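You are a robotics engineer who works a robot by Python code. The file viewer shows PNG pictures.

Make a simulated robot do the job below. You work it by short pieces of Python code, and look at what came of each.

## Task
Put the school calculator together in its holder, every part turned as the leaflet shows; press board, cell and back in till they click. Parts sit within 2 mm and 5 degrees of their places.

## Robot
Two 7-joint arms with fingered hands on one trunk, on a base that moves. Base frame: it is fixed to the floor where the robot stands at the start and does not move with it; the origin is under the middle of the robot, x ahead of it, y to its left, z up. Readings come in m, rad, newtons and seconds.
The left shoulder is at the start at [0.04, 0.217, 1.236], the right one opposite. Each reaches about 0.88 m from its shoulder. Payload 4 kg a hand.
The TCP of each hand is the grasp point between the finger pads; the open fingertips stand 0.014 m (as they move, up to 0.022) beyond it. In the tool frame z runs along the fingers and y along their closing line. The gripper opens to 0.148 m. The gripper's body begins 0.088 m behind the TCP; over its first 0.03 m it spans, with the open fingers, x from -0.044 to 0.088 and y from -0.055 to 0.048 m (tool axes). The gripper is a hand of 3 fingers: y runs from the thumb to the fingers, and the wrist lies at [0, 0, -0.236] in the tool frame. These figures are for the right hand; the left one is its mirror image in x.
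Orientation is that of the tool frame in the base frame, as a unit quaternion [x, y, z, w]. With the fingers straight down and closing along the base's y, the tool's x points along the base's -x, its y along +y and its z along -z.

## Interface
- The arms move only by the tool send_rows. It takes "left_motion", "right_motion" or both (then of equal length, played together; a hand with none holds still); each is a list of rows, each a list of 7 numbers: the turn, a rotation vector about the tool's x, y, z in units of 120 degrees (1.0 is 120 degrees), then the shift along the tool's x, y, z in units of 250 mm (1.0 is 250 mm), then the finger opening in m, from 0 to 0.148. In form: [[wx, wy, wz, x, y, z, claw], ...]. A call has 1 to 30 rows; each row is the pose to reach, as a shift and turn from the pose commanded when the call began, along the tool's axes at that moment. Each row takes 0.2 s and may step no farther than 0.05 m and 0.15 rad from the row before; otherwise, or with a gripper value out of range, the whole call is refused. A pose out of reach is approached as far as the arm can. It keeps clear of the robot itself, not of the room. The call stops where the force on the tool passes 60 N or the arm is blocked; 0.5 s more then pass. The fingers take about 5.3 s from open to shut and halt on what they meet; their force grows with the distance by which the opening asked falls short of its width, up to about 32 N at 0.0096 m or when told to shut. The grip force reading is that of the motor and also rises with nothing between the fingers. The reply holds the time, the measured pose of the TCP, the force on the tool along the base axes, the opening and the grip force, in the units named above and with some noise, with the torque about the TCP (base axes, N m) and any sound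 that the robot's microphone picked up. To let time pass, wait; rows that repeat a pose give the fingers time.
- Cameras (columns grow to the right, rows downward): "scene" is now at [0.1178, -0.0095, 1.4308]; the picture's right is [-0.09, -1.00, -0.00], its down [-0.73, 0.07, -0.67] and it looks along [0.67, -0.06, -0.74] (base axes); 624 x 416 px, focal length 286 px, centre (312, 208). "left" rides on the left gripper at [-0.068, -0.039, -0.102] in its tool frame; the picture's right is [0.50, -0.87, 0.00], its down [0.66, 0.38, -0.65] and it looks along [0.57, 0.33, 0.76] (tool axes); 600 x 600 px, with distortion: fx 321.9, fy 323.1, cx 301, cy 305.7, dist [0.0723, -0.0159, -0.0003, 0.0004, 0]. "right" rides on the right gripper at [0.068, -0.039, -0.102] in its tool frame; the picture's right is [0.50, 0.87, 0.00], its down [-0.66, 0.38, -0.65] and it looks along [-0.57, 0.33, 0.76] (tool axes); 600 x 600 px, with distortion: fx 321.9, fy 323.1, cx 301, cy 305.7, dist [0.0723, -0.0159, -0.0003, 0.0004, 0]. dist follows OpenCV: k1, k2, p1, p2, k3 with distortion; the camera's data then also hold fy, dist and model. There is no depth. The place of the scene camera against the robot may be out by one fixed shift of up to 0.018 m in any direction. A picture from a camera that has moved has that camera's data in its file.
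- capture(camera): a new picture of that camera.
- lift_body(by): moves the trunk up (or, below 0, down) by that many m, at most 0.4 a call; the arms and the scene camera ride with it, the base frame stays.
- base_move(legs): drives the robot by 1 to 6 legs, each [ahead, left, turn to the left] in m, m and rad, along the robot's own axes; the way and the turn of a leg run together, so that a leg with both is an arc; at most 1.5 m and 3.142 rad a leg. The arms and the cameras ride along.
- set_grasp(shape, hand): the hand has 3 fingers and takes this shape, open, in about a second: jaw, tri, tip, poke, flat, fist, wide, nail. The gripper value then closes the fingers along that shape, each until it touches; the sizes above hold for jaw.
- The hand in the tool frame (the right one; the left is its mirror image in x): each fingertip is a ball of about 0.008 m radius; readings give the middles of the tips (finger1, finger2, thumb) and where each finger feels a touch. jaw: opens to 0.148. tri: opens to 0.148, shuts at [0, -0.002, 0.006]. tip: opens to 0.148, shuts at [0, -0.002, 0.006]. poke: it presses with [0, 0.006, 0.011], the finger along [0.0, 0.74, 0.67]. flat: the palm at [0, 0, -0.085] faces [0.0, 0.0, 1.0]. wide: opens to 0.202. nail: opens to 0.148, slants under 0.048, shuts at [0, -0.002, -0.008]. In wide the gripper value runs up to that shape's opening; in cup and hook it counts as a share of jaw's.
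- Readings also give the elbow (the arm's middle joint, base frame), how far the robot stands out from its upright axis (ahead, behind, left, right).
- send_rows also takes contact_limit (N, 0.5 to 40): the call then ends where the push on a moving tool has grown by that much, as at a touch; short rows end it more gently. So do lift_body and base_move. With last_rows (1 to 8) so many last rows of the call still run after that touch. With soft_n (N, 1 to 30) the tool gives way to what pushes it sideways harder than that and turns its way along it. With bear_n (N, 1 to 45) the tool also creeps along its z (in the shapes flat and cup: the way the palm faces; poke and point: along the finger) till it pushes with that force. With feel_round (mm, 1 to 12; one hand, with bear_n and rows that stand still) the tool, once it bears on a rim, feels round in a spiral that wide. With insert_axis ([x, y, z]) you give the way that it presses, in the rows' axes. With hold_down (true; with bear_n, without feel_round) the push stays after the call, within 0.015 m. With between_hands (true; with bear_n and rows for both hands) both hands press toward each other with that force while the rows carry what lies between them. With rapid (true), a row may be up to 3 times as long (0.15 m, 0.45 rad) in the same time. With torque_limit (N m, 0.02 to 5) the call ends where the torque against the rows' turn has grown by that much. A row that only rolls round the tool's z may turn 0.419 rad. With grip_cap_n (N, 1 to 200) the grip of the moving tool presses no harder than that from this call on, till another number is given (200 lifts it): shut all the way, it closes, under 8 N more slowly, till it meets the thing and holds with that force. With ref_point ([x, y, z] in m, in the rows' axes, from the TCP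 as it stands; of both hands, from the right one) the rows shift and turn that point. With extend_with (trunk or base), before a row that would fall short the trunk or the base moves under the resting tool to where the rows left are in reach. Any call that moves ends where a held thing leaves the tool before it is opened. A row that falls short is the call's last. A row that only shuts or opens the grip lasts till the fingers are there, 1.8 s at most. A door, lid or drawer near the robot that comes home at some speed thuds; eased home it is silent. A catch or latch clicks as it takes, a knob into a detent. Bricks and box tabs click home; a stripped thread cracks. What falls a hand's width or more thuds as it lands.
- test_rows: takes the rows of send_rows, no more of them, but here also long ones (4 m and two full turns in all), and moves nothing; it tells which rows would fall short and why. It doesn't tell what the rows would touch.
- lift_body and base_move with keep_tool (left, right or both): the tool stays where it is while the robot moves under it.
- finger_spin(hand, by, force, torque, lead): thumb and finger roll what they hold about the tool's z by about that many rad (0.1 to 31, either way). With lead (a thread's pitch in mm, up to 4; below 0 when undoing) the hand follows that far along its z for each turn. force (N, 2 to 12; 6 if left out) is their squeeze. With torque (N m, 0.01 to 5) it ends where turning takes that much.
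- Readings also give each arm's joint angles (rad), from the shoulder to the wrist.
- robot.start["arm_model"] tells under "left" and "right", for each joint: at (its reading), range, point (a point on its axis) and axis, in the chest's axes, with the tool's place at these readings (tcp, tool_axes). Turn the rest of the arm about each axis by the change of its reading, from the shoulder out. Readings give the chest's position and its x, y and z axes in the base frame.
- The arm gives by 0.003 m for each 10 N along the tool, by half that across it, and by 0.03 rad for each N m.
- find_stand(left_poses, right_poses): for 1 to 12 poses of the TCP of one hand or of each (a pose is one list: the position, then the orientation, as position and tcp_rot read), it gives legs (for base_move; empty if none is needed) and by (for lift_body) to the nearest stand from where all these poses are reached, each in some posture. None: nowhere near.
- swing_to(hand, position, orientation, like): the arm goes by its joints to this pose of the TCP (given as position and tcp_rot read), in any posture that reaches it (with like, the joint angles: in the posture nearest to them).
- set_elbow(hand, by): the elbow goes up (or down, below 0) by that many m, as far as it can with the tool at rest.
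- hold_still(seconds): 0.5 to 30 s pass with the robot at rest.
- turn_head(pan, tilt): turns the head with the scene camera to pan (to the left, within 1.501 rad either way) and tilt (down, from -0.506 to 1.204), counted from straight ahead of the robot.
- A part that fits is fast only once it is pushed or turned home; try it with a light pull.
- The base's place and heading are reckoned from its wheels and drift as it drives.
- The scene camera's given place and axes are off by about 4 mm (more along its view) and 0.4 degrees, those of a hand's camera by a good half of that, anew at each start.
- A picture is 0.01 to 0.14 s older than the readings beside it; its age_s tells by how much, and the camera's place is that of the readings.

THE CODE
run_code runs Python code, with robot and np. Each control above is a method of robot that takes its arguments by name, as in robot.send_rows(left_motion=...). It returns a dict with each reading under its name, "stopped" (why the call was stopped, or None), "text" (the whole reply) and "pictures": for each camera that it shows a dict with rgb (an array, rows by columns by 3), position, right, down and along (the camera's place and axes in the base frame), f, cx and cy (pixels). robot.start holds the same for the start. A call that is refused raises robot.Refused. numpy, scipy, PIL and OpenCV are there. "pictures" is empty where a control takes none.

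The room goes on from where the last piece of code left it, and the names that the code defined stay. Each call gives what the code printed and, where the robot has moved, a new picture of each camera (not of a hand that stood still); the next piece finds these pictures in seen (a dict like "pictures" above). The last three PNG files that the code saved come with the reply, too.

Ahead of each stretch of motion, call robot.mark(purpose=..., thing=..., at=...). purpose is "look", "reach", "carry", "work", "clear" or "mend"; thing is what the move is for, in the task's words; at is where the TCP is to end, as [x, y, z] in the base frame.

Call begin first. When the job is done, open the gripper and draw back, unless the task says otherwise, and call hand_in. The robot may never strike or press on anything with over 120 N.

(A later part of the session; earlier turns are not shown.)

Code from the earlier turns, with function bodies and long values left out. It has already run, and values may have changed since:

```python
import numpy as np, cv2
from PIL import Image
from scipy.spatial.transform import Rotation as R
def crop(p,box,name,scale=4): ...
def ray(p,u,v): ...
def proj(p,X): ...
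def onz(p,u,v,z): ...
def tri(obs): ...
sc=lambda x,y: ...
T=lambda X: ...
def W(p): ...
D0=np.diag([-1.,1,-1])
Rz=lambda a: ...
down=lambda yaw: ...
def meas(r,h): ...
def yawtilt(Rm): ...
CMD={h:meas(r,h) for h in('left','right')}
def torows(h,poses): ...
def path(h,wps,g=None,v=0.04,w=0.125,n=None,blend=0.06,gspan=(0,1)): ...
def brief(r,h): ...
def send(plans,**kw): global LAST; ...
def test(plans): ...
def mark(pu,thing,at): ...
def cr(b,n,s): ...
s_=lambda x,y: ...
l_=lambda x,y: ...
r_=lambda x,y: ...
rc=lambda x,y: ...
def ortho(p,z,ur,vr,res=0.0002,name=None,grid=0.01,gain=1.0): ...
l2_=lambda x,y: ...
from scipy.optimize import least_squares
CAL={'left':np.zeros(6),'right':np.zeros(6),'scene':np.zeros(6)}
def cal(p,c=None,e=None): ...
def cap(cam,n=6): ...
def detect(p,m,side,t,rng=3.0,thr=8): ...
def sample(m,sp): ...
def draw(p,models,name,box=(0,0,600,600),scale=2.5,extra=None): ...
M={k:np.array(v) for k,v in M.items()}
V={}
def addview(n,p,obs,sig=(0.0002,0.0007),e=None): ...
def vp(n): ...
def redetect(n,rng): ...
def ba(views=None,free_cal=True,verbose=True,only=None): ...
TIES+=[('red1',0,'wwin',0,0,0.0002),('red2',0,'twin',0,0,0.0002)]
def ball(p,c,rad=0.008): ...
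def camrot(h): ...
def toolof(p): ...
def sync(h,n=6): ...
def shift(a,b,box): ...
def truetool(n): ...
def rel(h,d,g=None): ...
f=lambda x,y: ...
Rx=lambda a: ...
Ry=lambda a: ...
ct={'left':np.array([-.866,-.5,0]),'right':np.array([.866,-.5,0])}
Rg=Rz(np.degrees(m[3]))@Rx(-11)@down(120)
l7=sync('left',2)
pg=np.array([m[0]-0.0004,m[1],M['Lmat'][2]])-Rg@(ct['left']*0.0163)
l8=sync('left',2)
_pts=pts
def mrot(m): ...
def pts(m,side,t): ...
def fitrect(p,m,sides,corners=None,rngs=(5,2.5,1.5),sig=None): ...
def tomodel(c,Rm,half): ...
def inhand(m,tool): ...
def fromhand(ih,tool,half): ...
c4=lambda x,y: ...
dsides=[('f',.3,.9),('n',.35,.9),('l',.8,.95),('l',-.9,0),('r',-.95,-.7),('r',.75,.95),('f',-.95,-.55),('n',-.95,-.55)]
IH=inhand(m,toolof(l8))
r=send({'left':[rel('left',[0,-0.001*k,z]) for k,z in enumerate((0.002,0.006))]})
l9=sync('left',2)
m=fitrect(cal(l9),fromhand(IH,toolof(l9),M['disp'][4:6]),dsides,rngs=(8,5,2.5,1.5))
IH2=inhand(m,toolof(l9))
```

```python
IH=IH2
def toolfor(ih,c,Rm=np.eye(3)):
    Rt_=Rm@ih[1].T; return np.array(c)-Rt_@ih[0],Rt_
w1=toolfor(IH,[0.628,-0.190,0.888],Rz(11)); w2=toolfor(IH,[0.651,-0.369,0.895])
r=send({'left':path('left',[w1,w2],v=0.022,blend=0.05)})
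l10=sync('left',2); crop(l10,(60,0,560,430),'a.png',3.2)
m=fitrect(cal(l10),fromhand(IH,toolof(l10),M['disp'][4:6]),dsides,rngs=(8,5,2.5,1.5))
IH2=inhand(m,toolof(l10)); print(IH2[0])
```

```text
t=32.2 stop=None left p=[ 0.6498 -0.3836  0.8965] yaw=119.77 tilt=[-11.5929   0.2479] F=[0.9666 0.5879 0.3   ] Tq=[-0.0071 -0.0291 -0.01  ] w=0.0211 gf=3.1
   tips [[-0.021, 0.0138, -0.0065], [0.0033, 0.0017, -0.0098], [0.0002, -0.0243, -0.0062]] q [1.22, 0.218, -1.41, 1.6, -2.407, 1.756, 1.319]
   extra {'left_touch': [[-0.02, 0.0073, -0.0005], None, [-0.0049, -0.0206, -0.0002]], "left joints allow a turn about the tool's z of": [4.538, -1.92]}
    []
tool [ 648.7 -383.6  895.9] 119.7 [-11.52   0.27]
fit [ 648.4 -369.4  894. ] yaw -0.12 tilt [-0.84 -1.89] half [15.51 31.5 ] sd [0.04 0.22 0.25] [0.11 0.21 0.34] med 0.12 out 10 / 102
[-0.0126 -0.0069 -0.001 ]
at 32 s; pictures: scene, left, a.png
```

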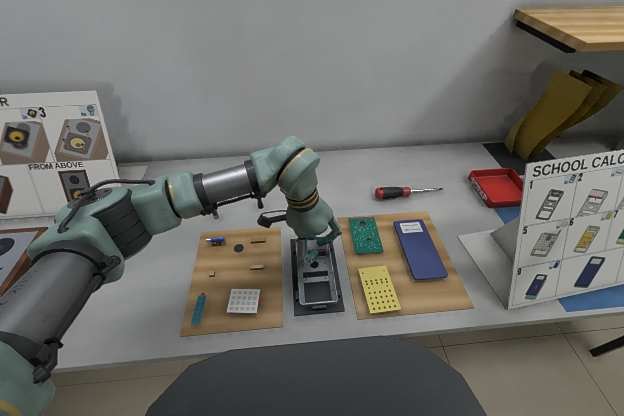

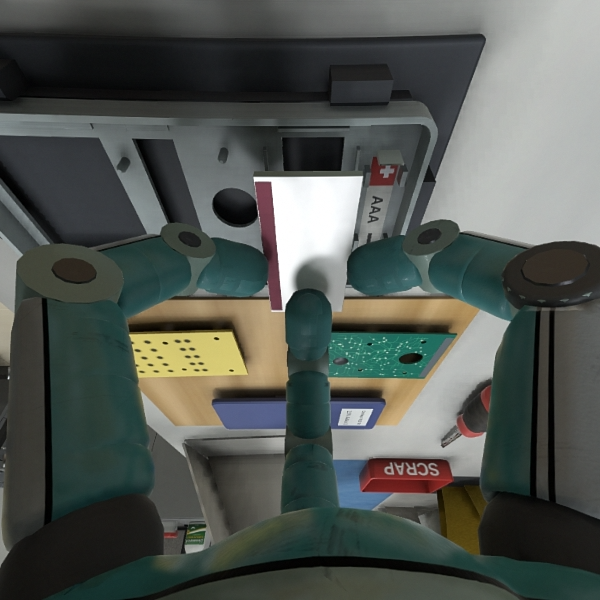

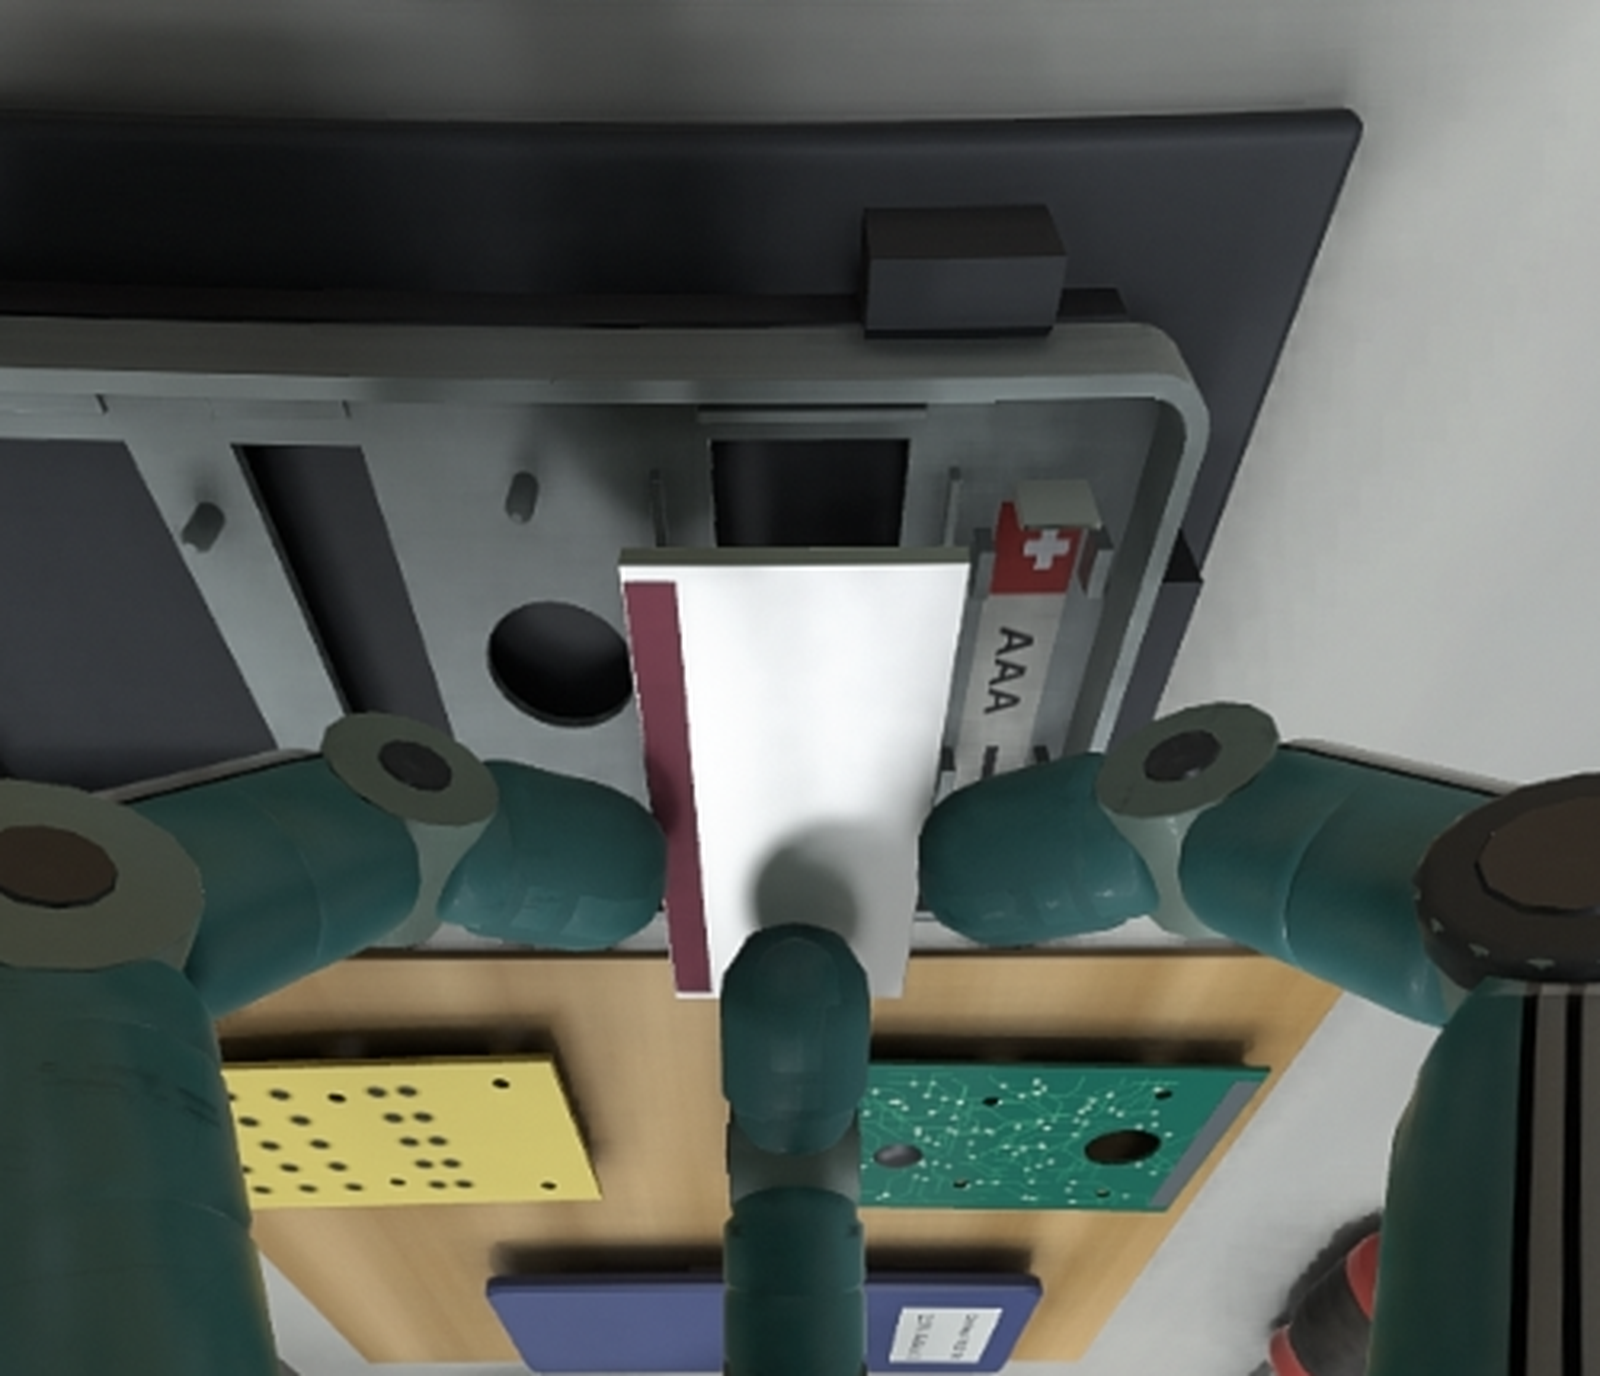

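```python
m=fitrect(cal(l10),fromhand(IH,toolof(l10),M['disp'][4:6]),dsides,rngs=(2,1.5)); IH2=inhand(m,toolof(l10)); print(IH2[0])
sg=(0.0009,0.002)
addview('l10',l10,{'wwin':[('l',-.9,.9),('f',-.6,.9),('n',0,.7)],'twin':['l',('f',-.4,.9)],'dwin':['l',('f',.5,.9),('n',.5,.9)],'pwin':[('c',.8,2.6)]},sig=sg)
for rng in(7,3,1.5): redetect('l10',rng); ba(['l10'],free_cal=False,verbose=False,only=[])
z=M['wwin'][2]
M['rimo']=np.array([0.6075,-0.3712,z+0.011,0,0.0840,0.0400]); M['rimi']=np.array([0.6075,-0.3712,z+0.011,0,0.0820,0.0380]); M['hold']=np.array([0.6075,-0.3712,0.856,0,0.0945,0.0505])
M['Rmat']=np.array([0.628,-0.568,M['Lmat'][2],0,0.134,0.121])
draw(vp('l10'),[M[k] for k in('wwin','twin','dwin','pwin','rimo','rimi','hold','Rmat')],'a.png',(0,0,560,430),3)
draw(vp('l2'),[M[k] for k in('wwin','twin','dwin','pwin','rimo','rimi','hold','Rmat')],'b.png',(270,270,520,500),6)
draw(vp('l1'),[M[k] for k in('wwin','twin','dwin','pwin','rimo','rimi','hold','Rmat')],'c.png',(360,0,600,160),6)
```

```text
fit [ 648.5 -369.7  894.1] yaw -0.18 tilt [-1.24  0.5 ] half [15.5 31.5] sd [0.05 0.22 0.26] [0.12 0.23 0.4 ] med 0.06 out 3 / 94
[-0.0122 -0.0068 -0.001 ]
at 32 s; pictures: a.png, b.png, c.png
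```

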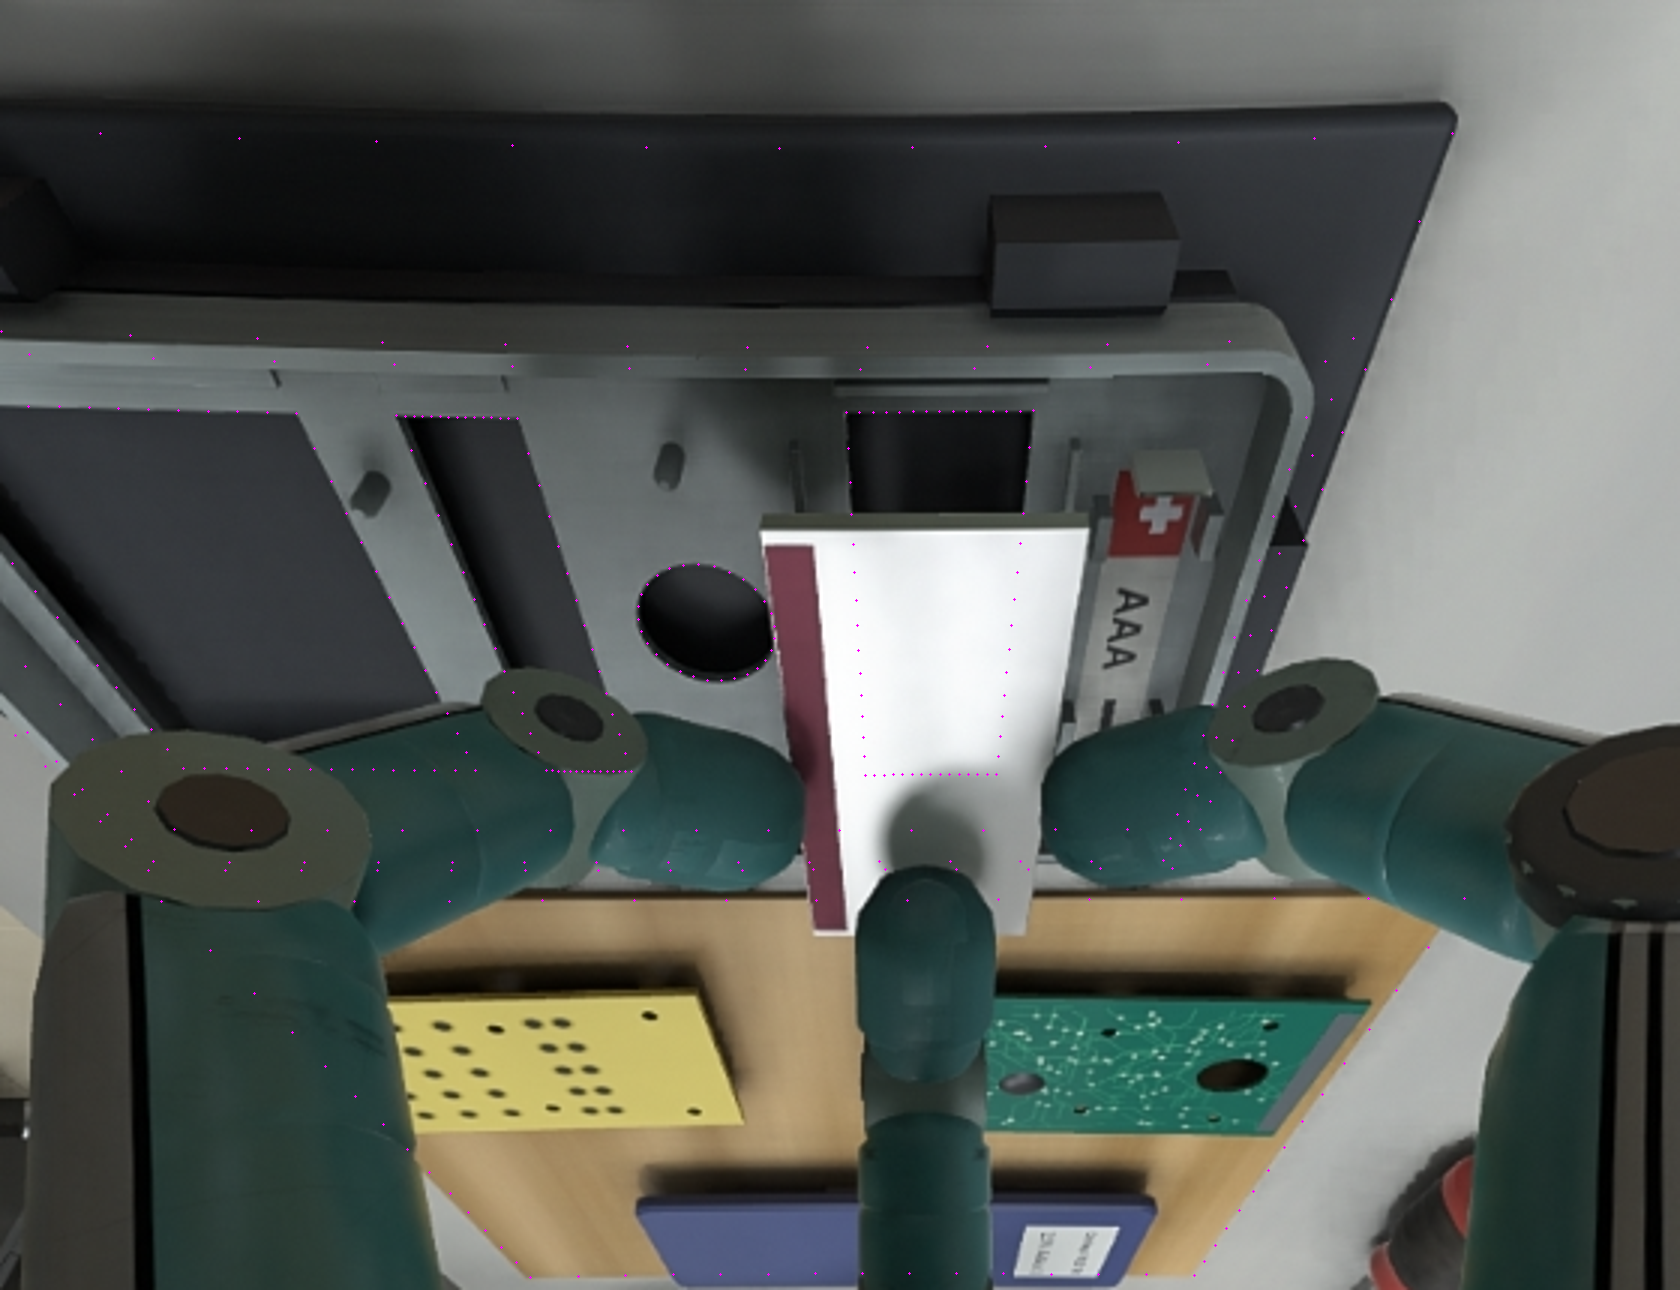

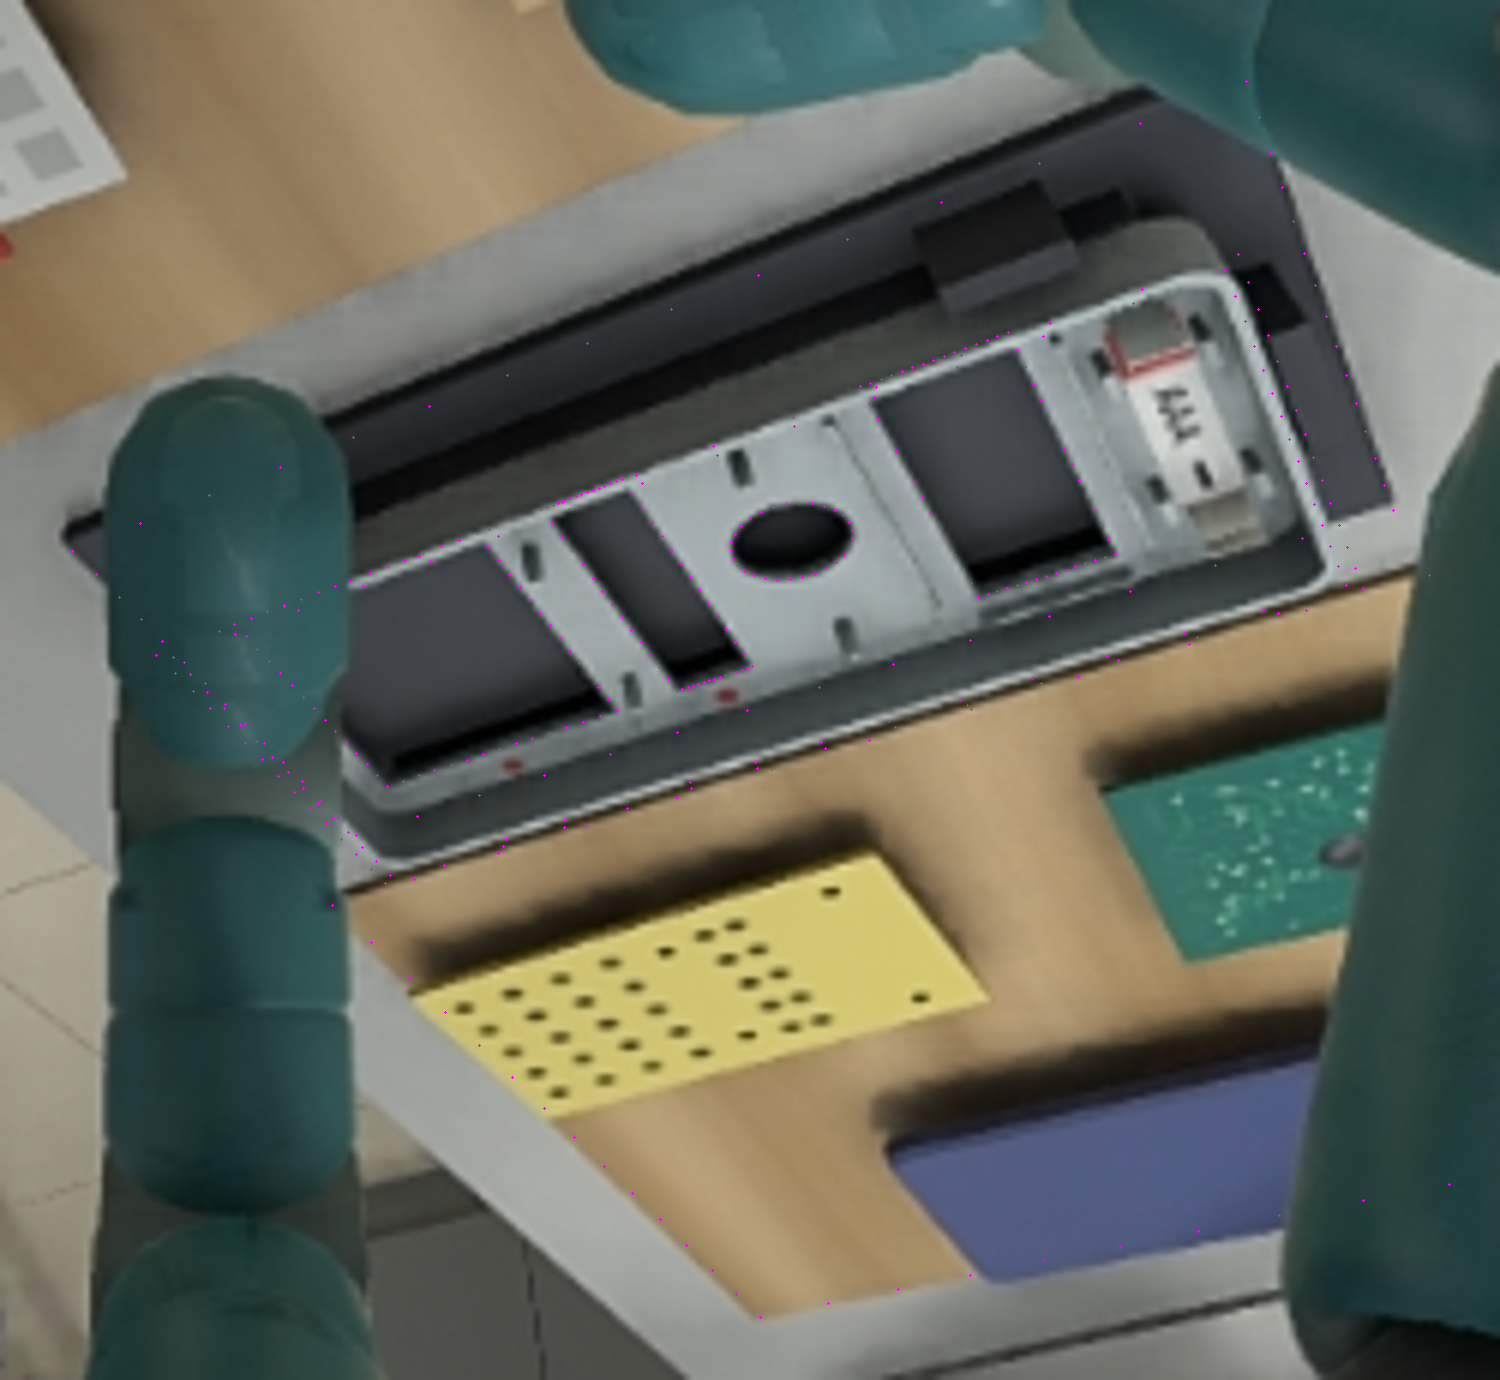

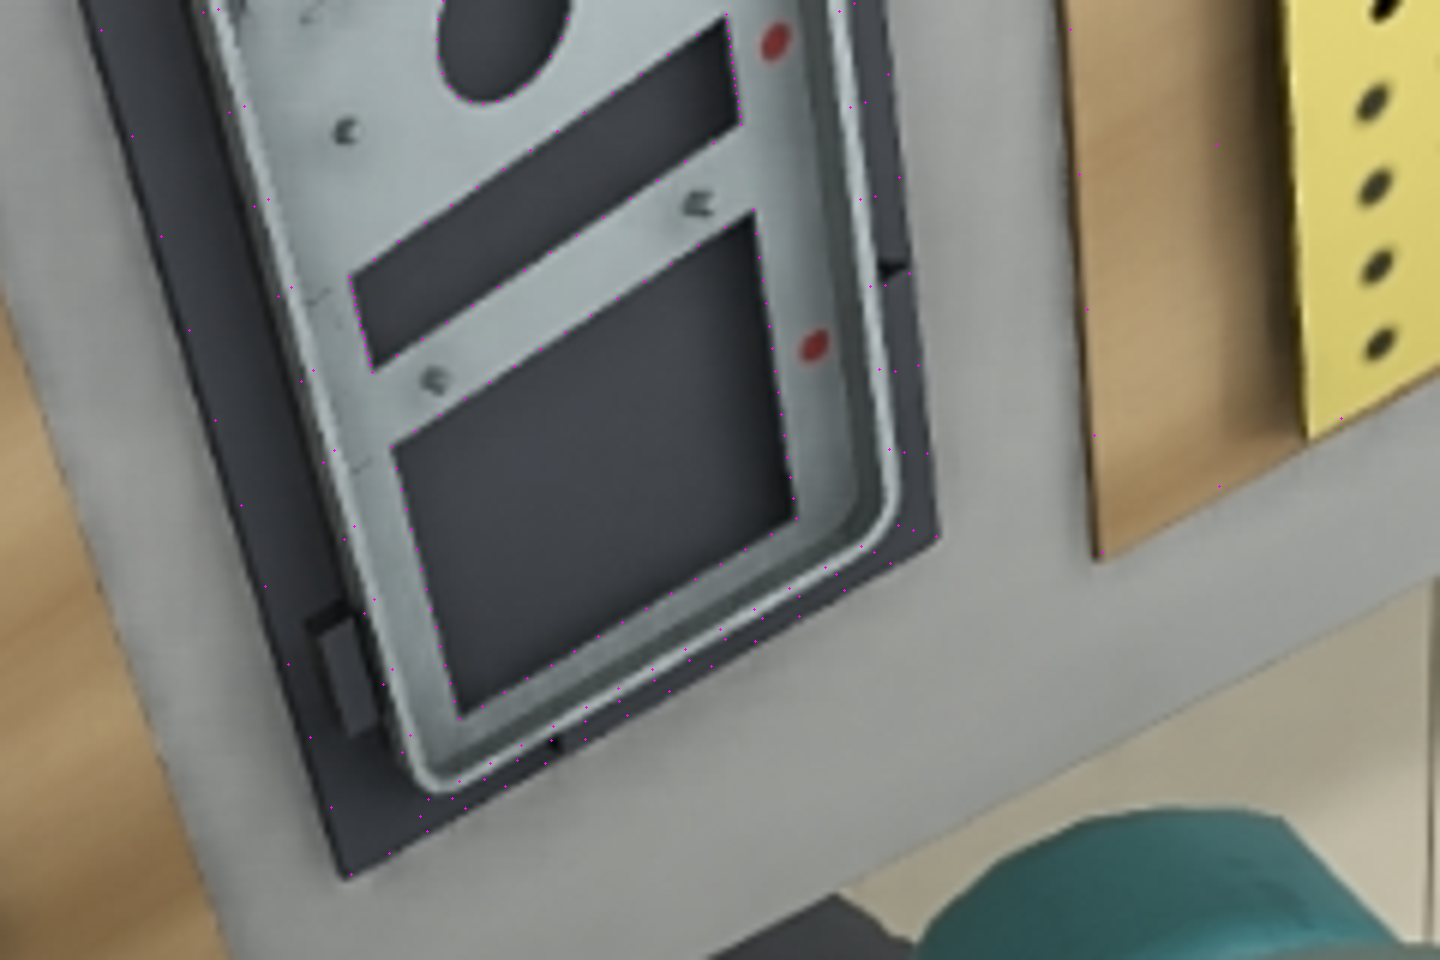

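```python
M['rimo']=np.array([0.6072,-0.3712,z+0.0105,0,0.0827,0.0390]); M['rimi']=np.array([0.6072,-0.3712,z+0.0105,0,0.0807,0.0370]); M['hold'][5]=0.051
for i in(0,1,2,3): TIES.append(('rimi',i,'rimo',i,0,0.0001))
TIES+=[('rimo',1,'wwin',1,0,0.0001),('rimo',3,'wwin',3,0,0.0003)]
for k in('twin','dwin','pwin'): TIES.append((k,1,'wwin',1,0,0.0001))
TIES+=[('Rmat',2,'Lmat',2,0,0.0001)]
V['l10']['obs'].update({'rimo':[('f',0,.75),('l',-.75,-.2),('l',.6,.85)],'rimi':[('f',0,.75),('l',.1,.3),('l',.75,.88)],'hold':[('f',.6,.9),('f',-.05,.3)],'Rmat':[('r',-.8,-.55),('r',.6,.8),('f',-.9,.8),('n',-.9,-.3)]})
V['l2']['obs'].update({'rimo':[('l',-.55,.88),('f',-.7,.75)],'rimi':[('r',-.88,.88),('f',-.7,.5),('l',.42,.62),('l',-.55,-.42)],'hold':[('f',-.9,.6)],'Rmat':[('n',-.9,.3)]})
V['l1']['obs'].update({'rimo':[('r',-.88,0),('n',-.75,.75),('l',-.88,.3)],'rimi':[('r',-.88,0),('n',-.75,.75)],'hold':[('r',-.9,0),'n']})
for rng in(2,1.2):
    for n in ('l1','l2','l10'): redetect(n,rng if n=='l10' else 1.0)
    ba(verbose=rng<2)
b=(240,160,380,325)
Image.fromarray(np.concatenate([cv2.resize(p['rgb'][b[1]:b[3],b[0]:b[2]],None,fx=6,fy=6,interpolation=cv2.INTER_NEAREST) for p in(l9,l10)],1)).save('a.png')
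_=ortho(vp('l10'),M['wwin'][2],(0.56,0.70),(-0.385,-0.32),0.0001,'b.png',gain=1.8,grid=0.005)
```

```text
Lmat [ 619.3 -196.1  852.7   -0.7  127.    99.5] +- [0.7 0.7 1.5 1.8 0.4 0.3]
Rmat [ 626.4 -569.5  852.7   -2.5  134.4  121.4] +- [0.9 4.9 1.5 3.3 0.6 4.5]
disp [ 627.3 -179.4  855.6  -19.2   15.5   31.5] +- [0.7 0.7 1.5 2.8 0.1 0.1]
disp2 [ 626.2 -180.2  855.6  208.9   15.5   31.5] +- [0.7 0.7 1.5 2.8 0.1 0.1]
dwin [ 650.9 -371.2  863.6   -0.5   10.9   28.8] +- [0.7 0.8 1.5 1.9 0.1 0.2]
hold [ 606.8 -372.   853.5   -1.3   96.    51.2] +- [0.8 4.5 1.7 3.6 0.4 4.5]
pad [ 685.8 -195.7  857.2   12. ] +- [0.7 0.6 1.5 0.1]
pwin [ 618.9 -371.2  863.6    9.5] +- [0.7 0.8 1.5 0.1]
red1 [ 553.8 -404.8  863.6    1.8] +- [0.8 0.9 1.5 0.1]
red2 [ 594.8 -404.7  863.6    1.8] +- [0.8 0.9 1.5 0.2]
rimi [ 606.9 -371.2  873.8   -0.5   81.    37. ] +- [0.7 0.8 1.5 1.8 0.3 0.1]
rimo [ 606.8 -371.2  873.8   -0.5   83.1   39. ] +- [0.7 0.8 1.5 1.8 0.3 0.1]
teal [ 542.1 -125.7  857.7  -77.4   30.     9.1] +- [0.7 0.7 1.5 3.1 0.1 0.1]
twin [ 594.8 -371.2  863.6   -0.5    6.9   27.9] +- [0.7 0.8 1.5 1.9 0.1 0.1]
white [ 548.  -217.6  865.3 -118.2   25.2   30.1] +- [0.7 0.7 1.5 3.  0.1 0.1]
wwin [ 553.7 -371.2  863.6   -0.5   22.9   27.9] +- [0.8 0.8 1.5 1.9 0.1 0.1]
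left [-2.64  0.11  0.99 -0.52  0.51  0.9 ] +- [0.7 1.1 1.1 1.2 1.5 1.4]
l1 515 med 0.08 out 0 [-0.1 -0.5 -0.4  1.  -0.   0.3]
l2 486 med 0.08 out 0 [ 0.4 -0.4  0.4  0.2  0.4 -0.1]
l3 183 med 0.06 out 7 [-1.   0.3  0.5  0.1  0.4  0. ]
l4 161 med 0.05 out 1 [ 0.5 -0.6 -0.5 -0.1  0.2  0.3]
l6 211 med 0.05 out 1 [-1.4  0.5  0.1 -0.3 -1.3 -0.1]
l7 170 med 0.07 out 1 [ 0.4  0.2  0.1 -0.3  0.2 -0.4]
l10 258 med 0.06 out 0 [ 0.5  0.4  0.1 -0.8  0.2  0.2]
at 32 s; pictures: a.png, b.png
```

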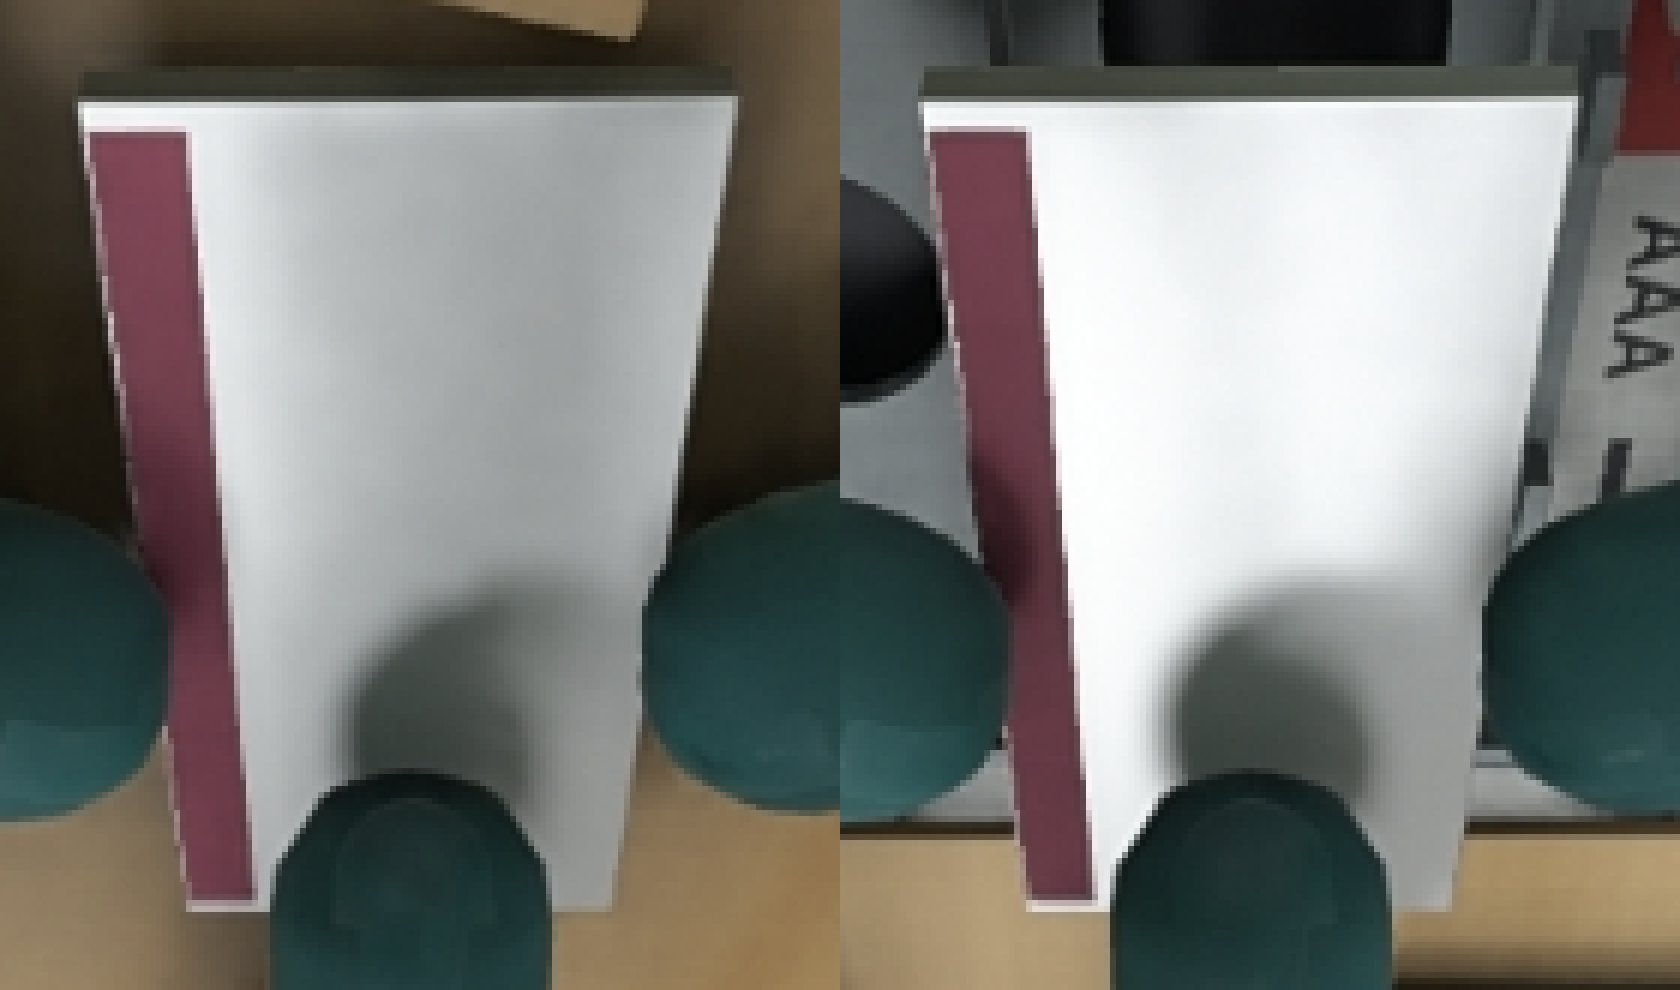

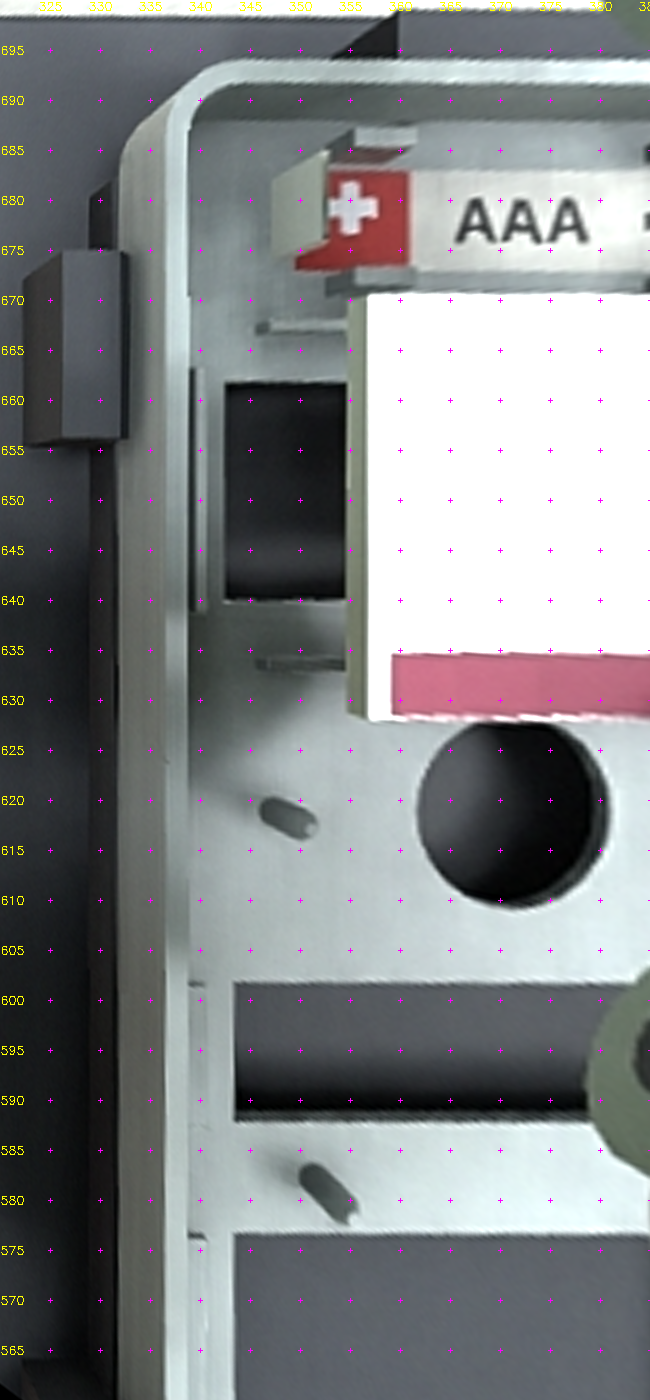

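```python
m=fitrect(cal(l9),fromhand(IH,toolof(l9),M['disp'][4:6]),dsides,rngs=(2,1.5)); IH=inhand(m,toolof(l9)); print(IH[0])
CMD['left']=truetool('l10')
Rp=Rx(-4.5)@Ry(-4); zf=M['wwin'][2]
cfin=np.array([0.6508,-0.3711,zf+0.0036])+Rp@[0,0,0.003]
r=send({'left':path('left',[toolfor(IH,cfin+[0,0,0.005],Rp)],v=0.012)})
l11=sync('left',2)
def locate(n,p,obs,rngs=(7,3,1.5),e=None):
    addview(n,p,obs,sig=sg,e=e)
    for rng in rngs: redetect(n,rng); ba([n],free_cal=False,verbose=rng==rngs[-1],only=[])
    return truetool(n)
SH=('wwin','twin','dwin','pwin','rimo','rimi','hold','Rmat')
tl=locate('l11',l11,{'wwin':[('l',-.9,.9),('f',.2,.9)],'twin':['l',('f',.3,.9)],'hold':[('f',.6,.9)],'Rmat':[('f',-.9,.8)]})
m=fromhand(IH,tl,M['disp'][4:6]); print(m[:3]*1000,cfin*1000,np.degrees(m[[3,6,7]]))
draw(vp('l11'),[M[k] for k in SH]+[m],'a.png',(0,40,560,460),3)
```

```text
fit [ 626.5 -182.   860.4] yaw 12.46 tilt [0.22 0.04] half [15.48 31.46] sd [0.06 0.19 0.23] [0.12 0.19 0.27] med 0.05 out 5 / 112
[-0.0128 -0.0068 -0.0024]
true tool [ 649.2 -384.   896.3] 119.7 [-11.56   0.25]
t=33.6 stop=None left p=[ 0.651  -0.3867  0.8773] yaw=119.29 tilt=[-15.6125  -4.0247] F=[ 0.3176 -0.3862 -0.3   ] Tq=[ 0.0194 -0.0047 -0.01  ] w=0.0211 gf=2.7
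   tips [[-0.021, 0.0138, -0.0065], [0.0033, 0.0017, -0.0098], [0.0002, -0.0243, -0.0062]] q [1.145, 0.26, -1.393, 1.663, -2.482, 1.653, 1.365]
   extra {'left_touch': [[-0.0196, 0.0069, -0.0012], None, [-0.0045, -0.0193, 0.0002]], "left joints allow a turn about the tool's z of": [4.712, -1.92]}
    []
tool [ 652.1 -385.6  878.3] 119.3 [-15.67  -3.93]
l11 72 med 0.06 out 1 [-1.  -0.8  0.5  0.3  0.1 -0. ]
true tool [ 651.2 -385.6  877.2] 119.3 [-15.66  -3.94]
[ 650.8182 -370.9818  875.5842] [ 650.5907 -370.8652  870.2153] [ 0.1623 -4.5044 -4.0523]
at 34 s; pictures: scene, left, a.png
```

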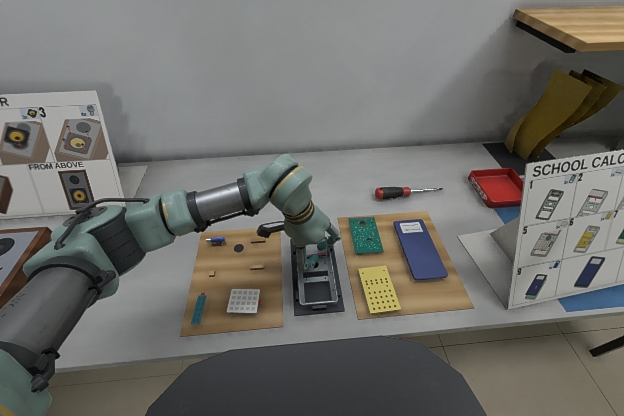

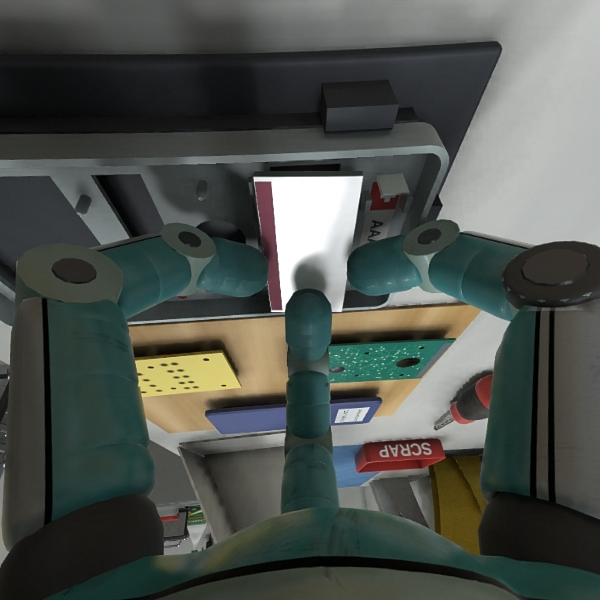

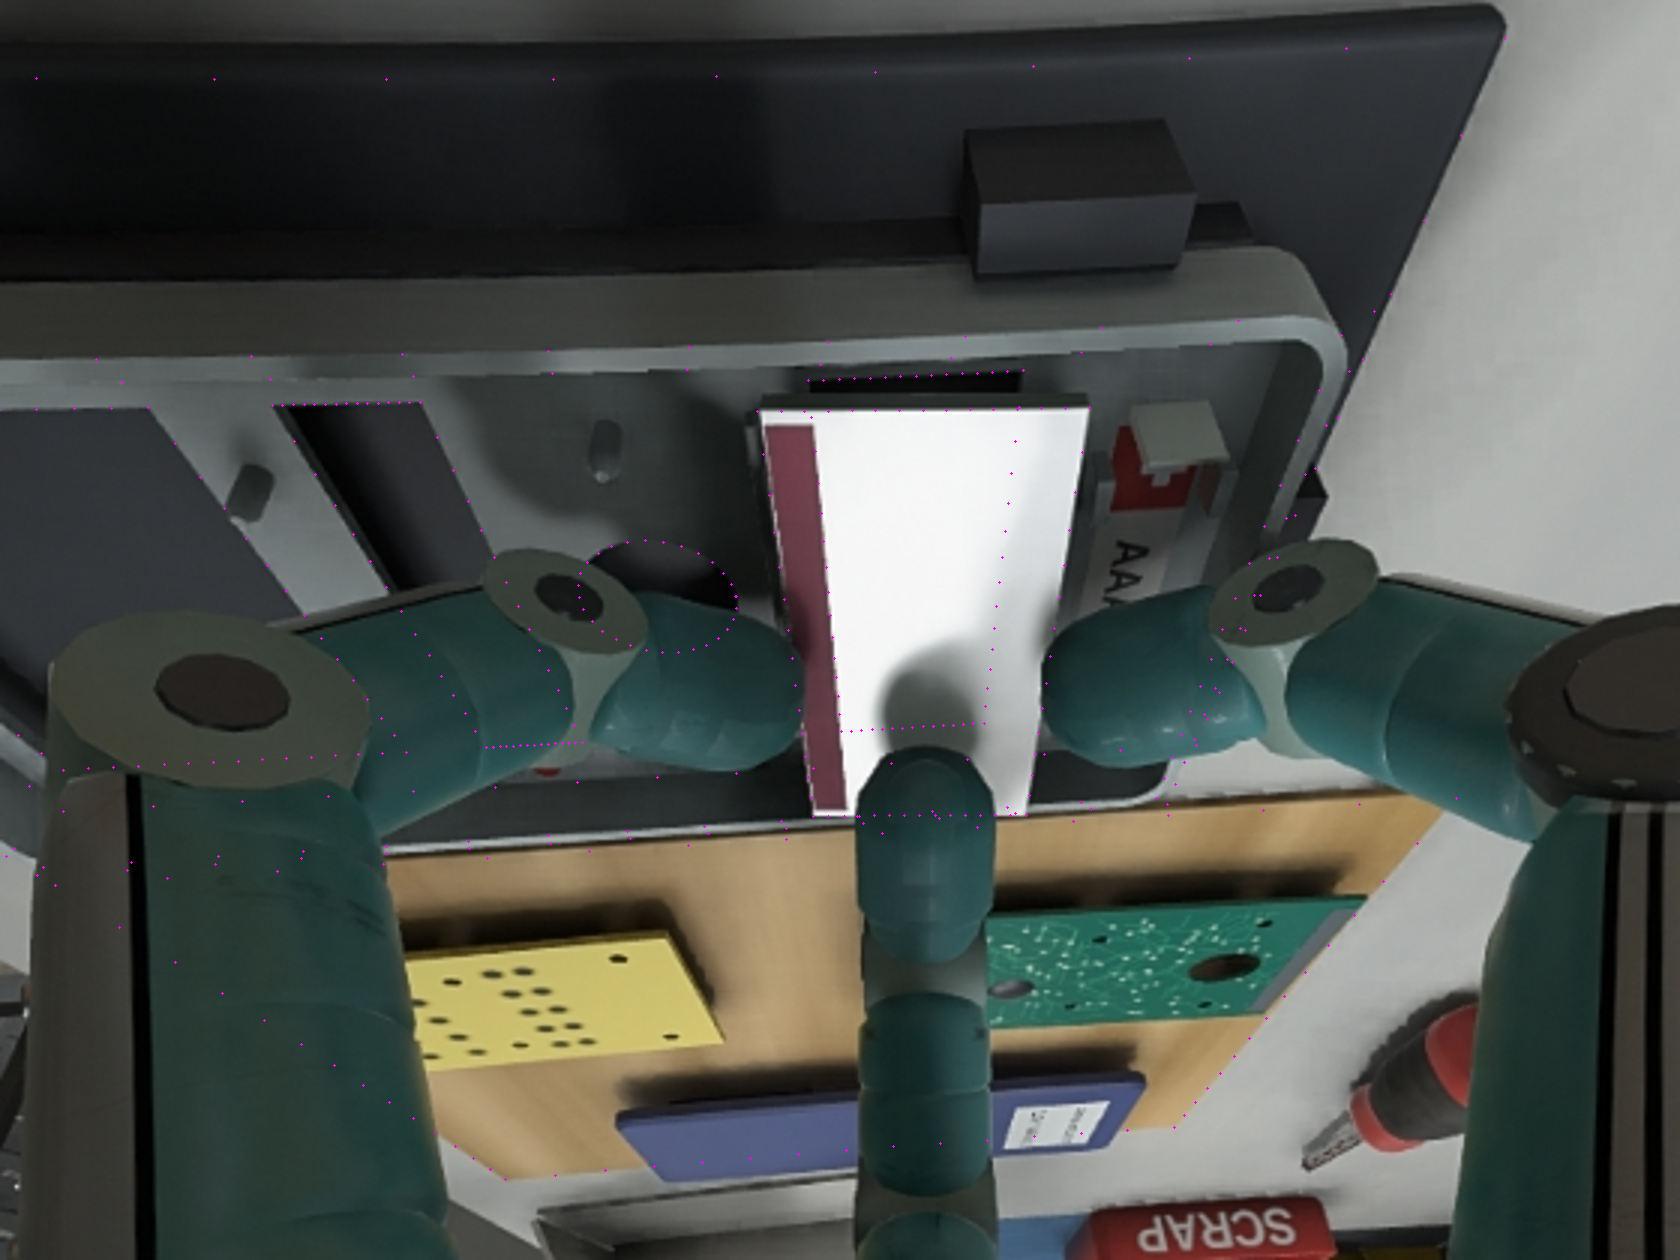

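```python
CMD['left']=tl
r=send({'left':path('left',[toolfor(IH,cfin,Rp)],n=4)},contact_limit=2)
l12=sync('left',2)
shobs={'wwin':[('l',-.5,.9),('f',.2,.9)],'twin':['l',('f',.3,.9)],'hold':[('f',.6,.9)],'Rmat':[('f',-.9,.8)],'rimi':[('r',-.4,.25),('r',.75,.88)]}
tl=locate('l12',l12,shobs,rngs=(3,1.5),e=V['l11']['e'].copy())
m=fromhand(IH,tl,M['disp'][4:6]); print(m[:3]*1000,cfin*1000,np.degrees(m[[3,6,7]]))
m2=fitrect(vp('l12'),m,dsides,rngs=(2,1.5))
draw(vp('l12'),[M[k] for k in SH]+[m],'a.png',(100,110,500,380),4)
```

```text
t=35.1 stop=None left p=[ 0.6531 -0.3846  0.8715] yaw=119.29 tilt=[-15.6125  -4.0247] F=[-0.1021  0.8483  0.4   ] Tq=[-0.0076  0.0533  0.    ] w=0.0211 gf=2.9
   tips [[-0.021, 0.0138, -0.0065], [0.0033, 0.0017, -0.0098], [-0.0003, -0.0244, -0.0069]] q [1.138, 0.258, -1.396, 1.655, -2.485, 1.642, 1.363]
   extra {'left_touch': [[-0.0196, 0.0078, 0.0002], None, [-0.0047, -0.0196, 0.0]], "left joints allow a turn about the tool's z of": [4.712, -1.92]}
    []
tool [ 651.3 -384.8  871.6] 119.33 [-15.54  -3.89]
l12 56 med 0.04 out 2 [ 0.1 -0.1 -0.7 -0.5  0.8  0.4]
true tool [ 651.5 -384.1  872. ] 119.35 [-15.57  -3.94]
[ 651.0738 -369.5614  870.3618] [ 650.5907 -370.8652  870.2153] [ 0.2093 -4.4189 -4.0503]
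fit [ 651.2 -369.4  870.6] yaw 0.21 tilt [-4.24 -3.63] half [15.49 31.46] sd [0.04 0.2  0.21] [0.1  0.18 0.26] med 0.05 out 0 / 112
at 35 s; pictures: scene, left, a.png
```

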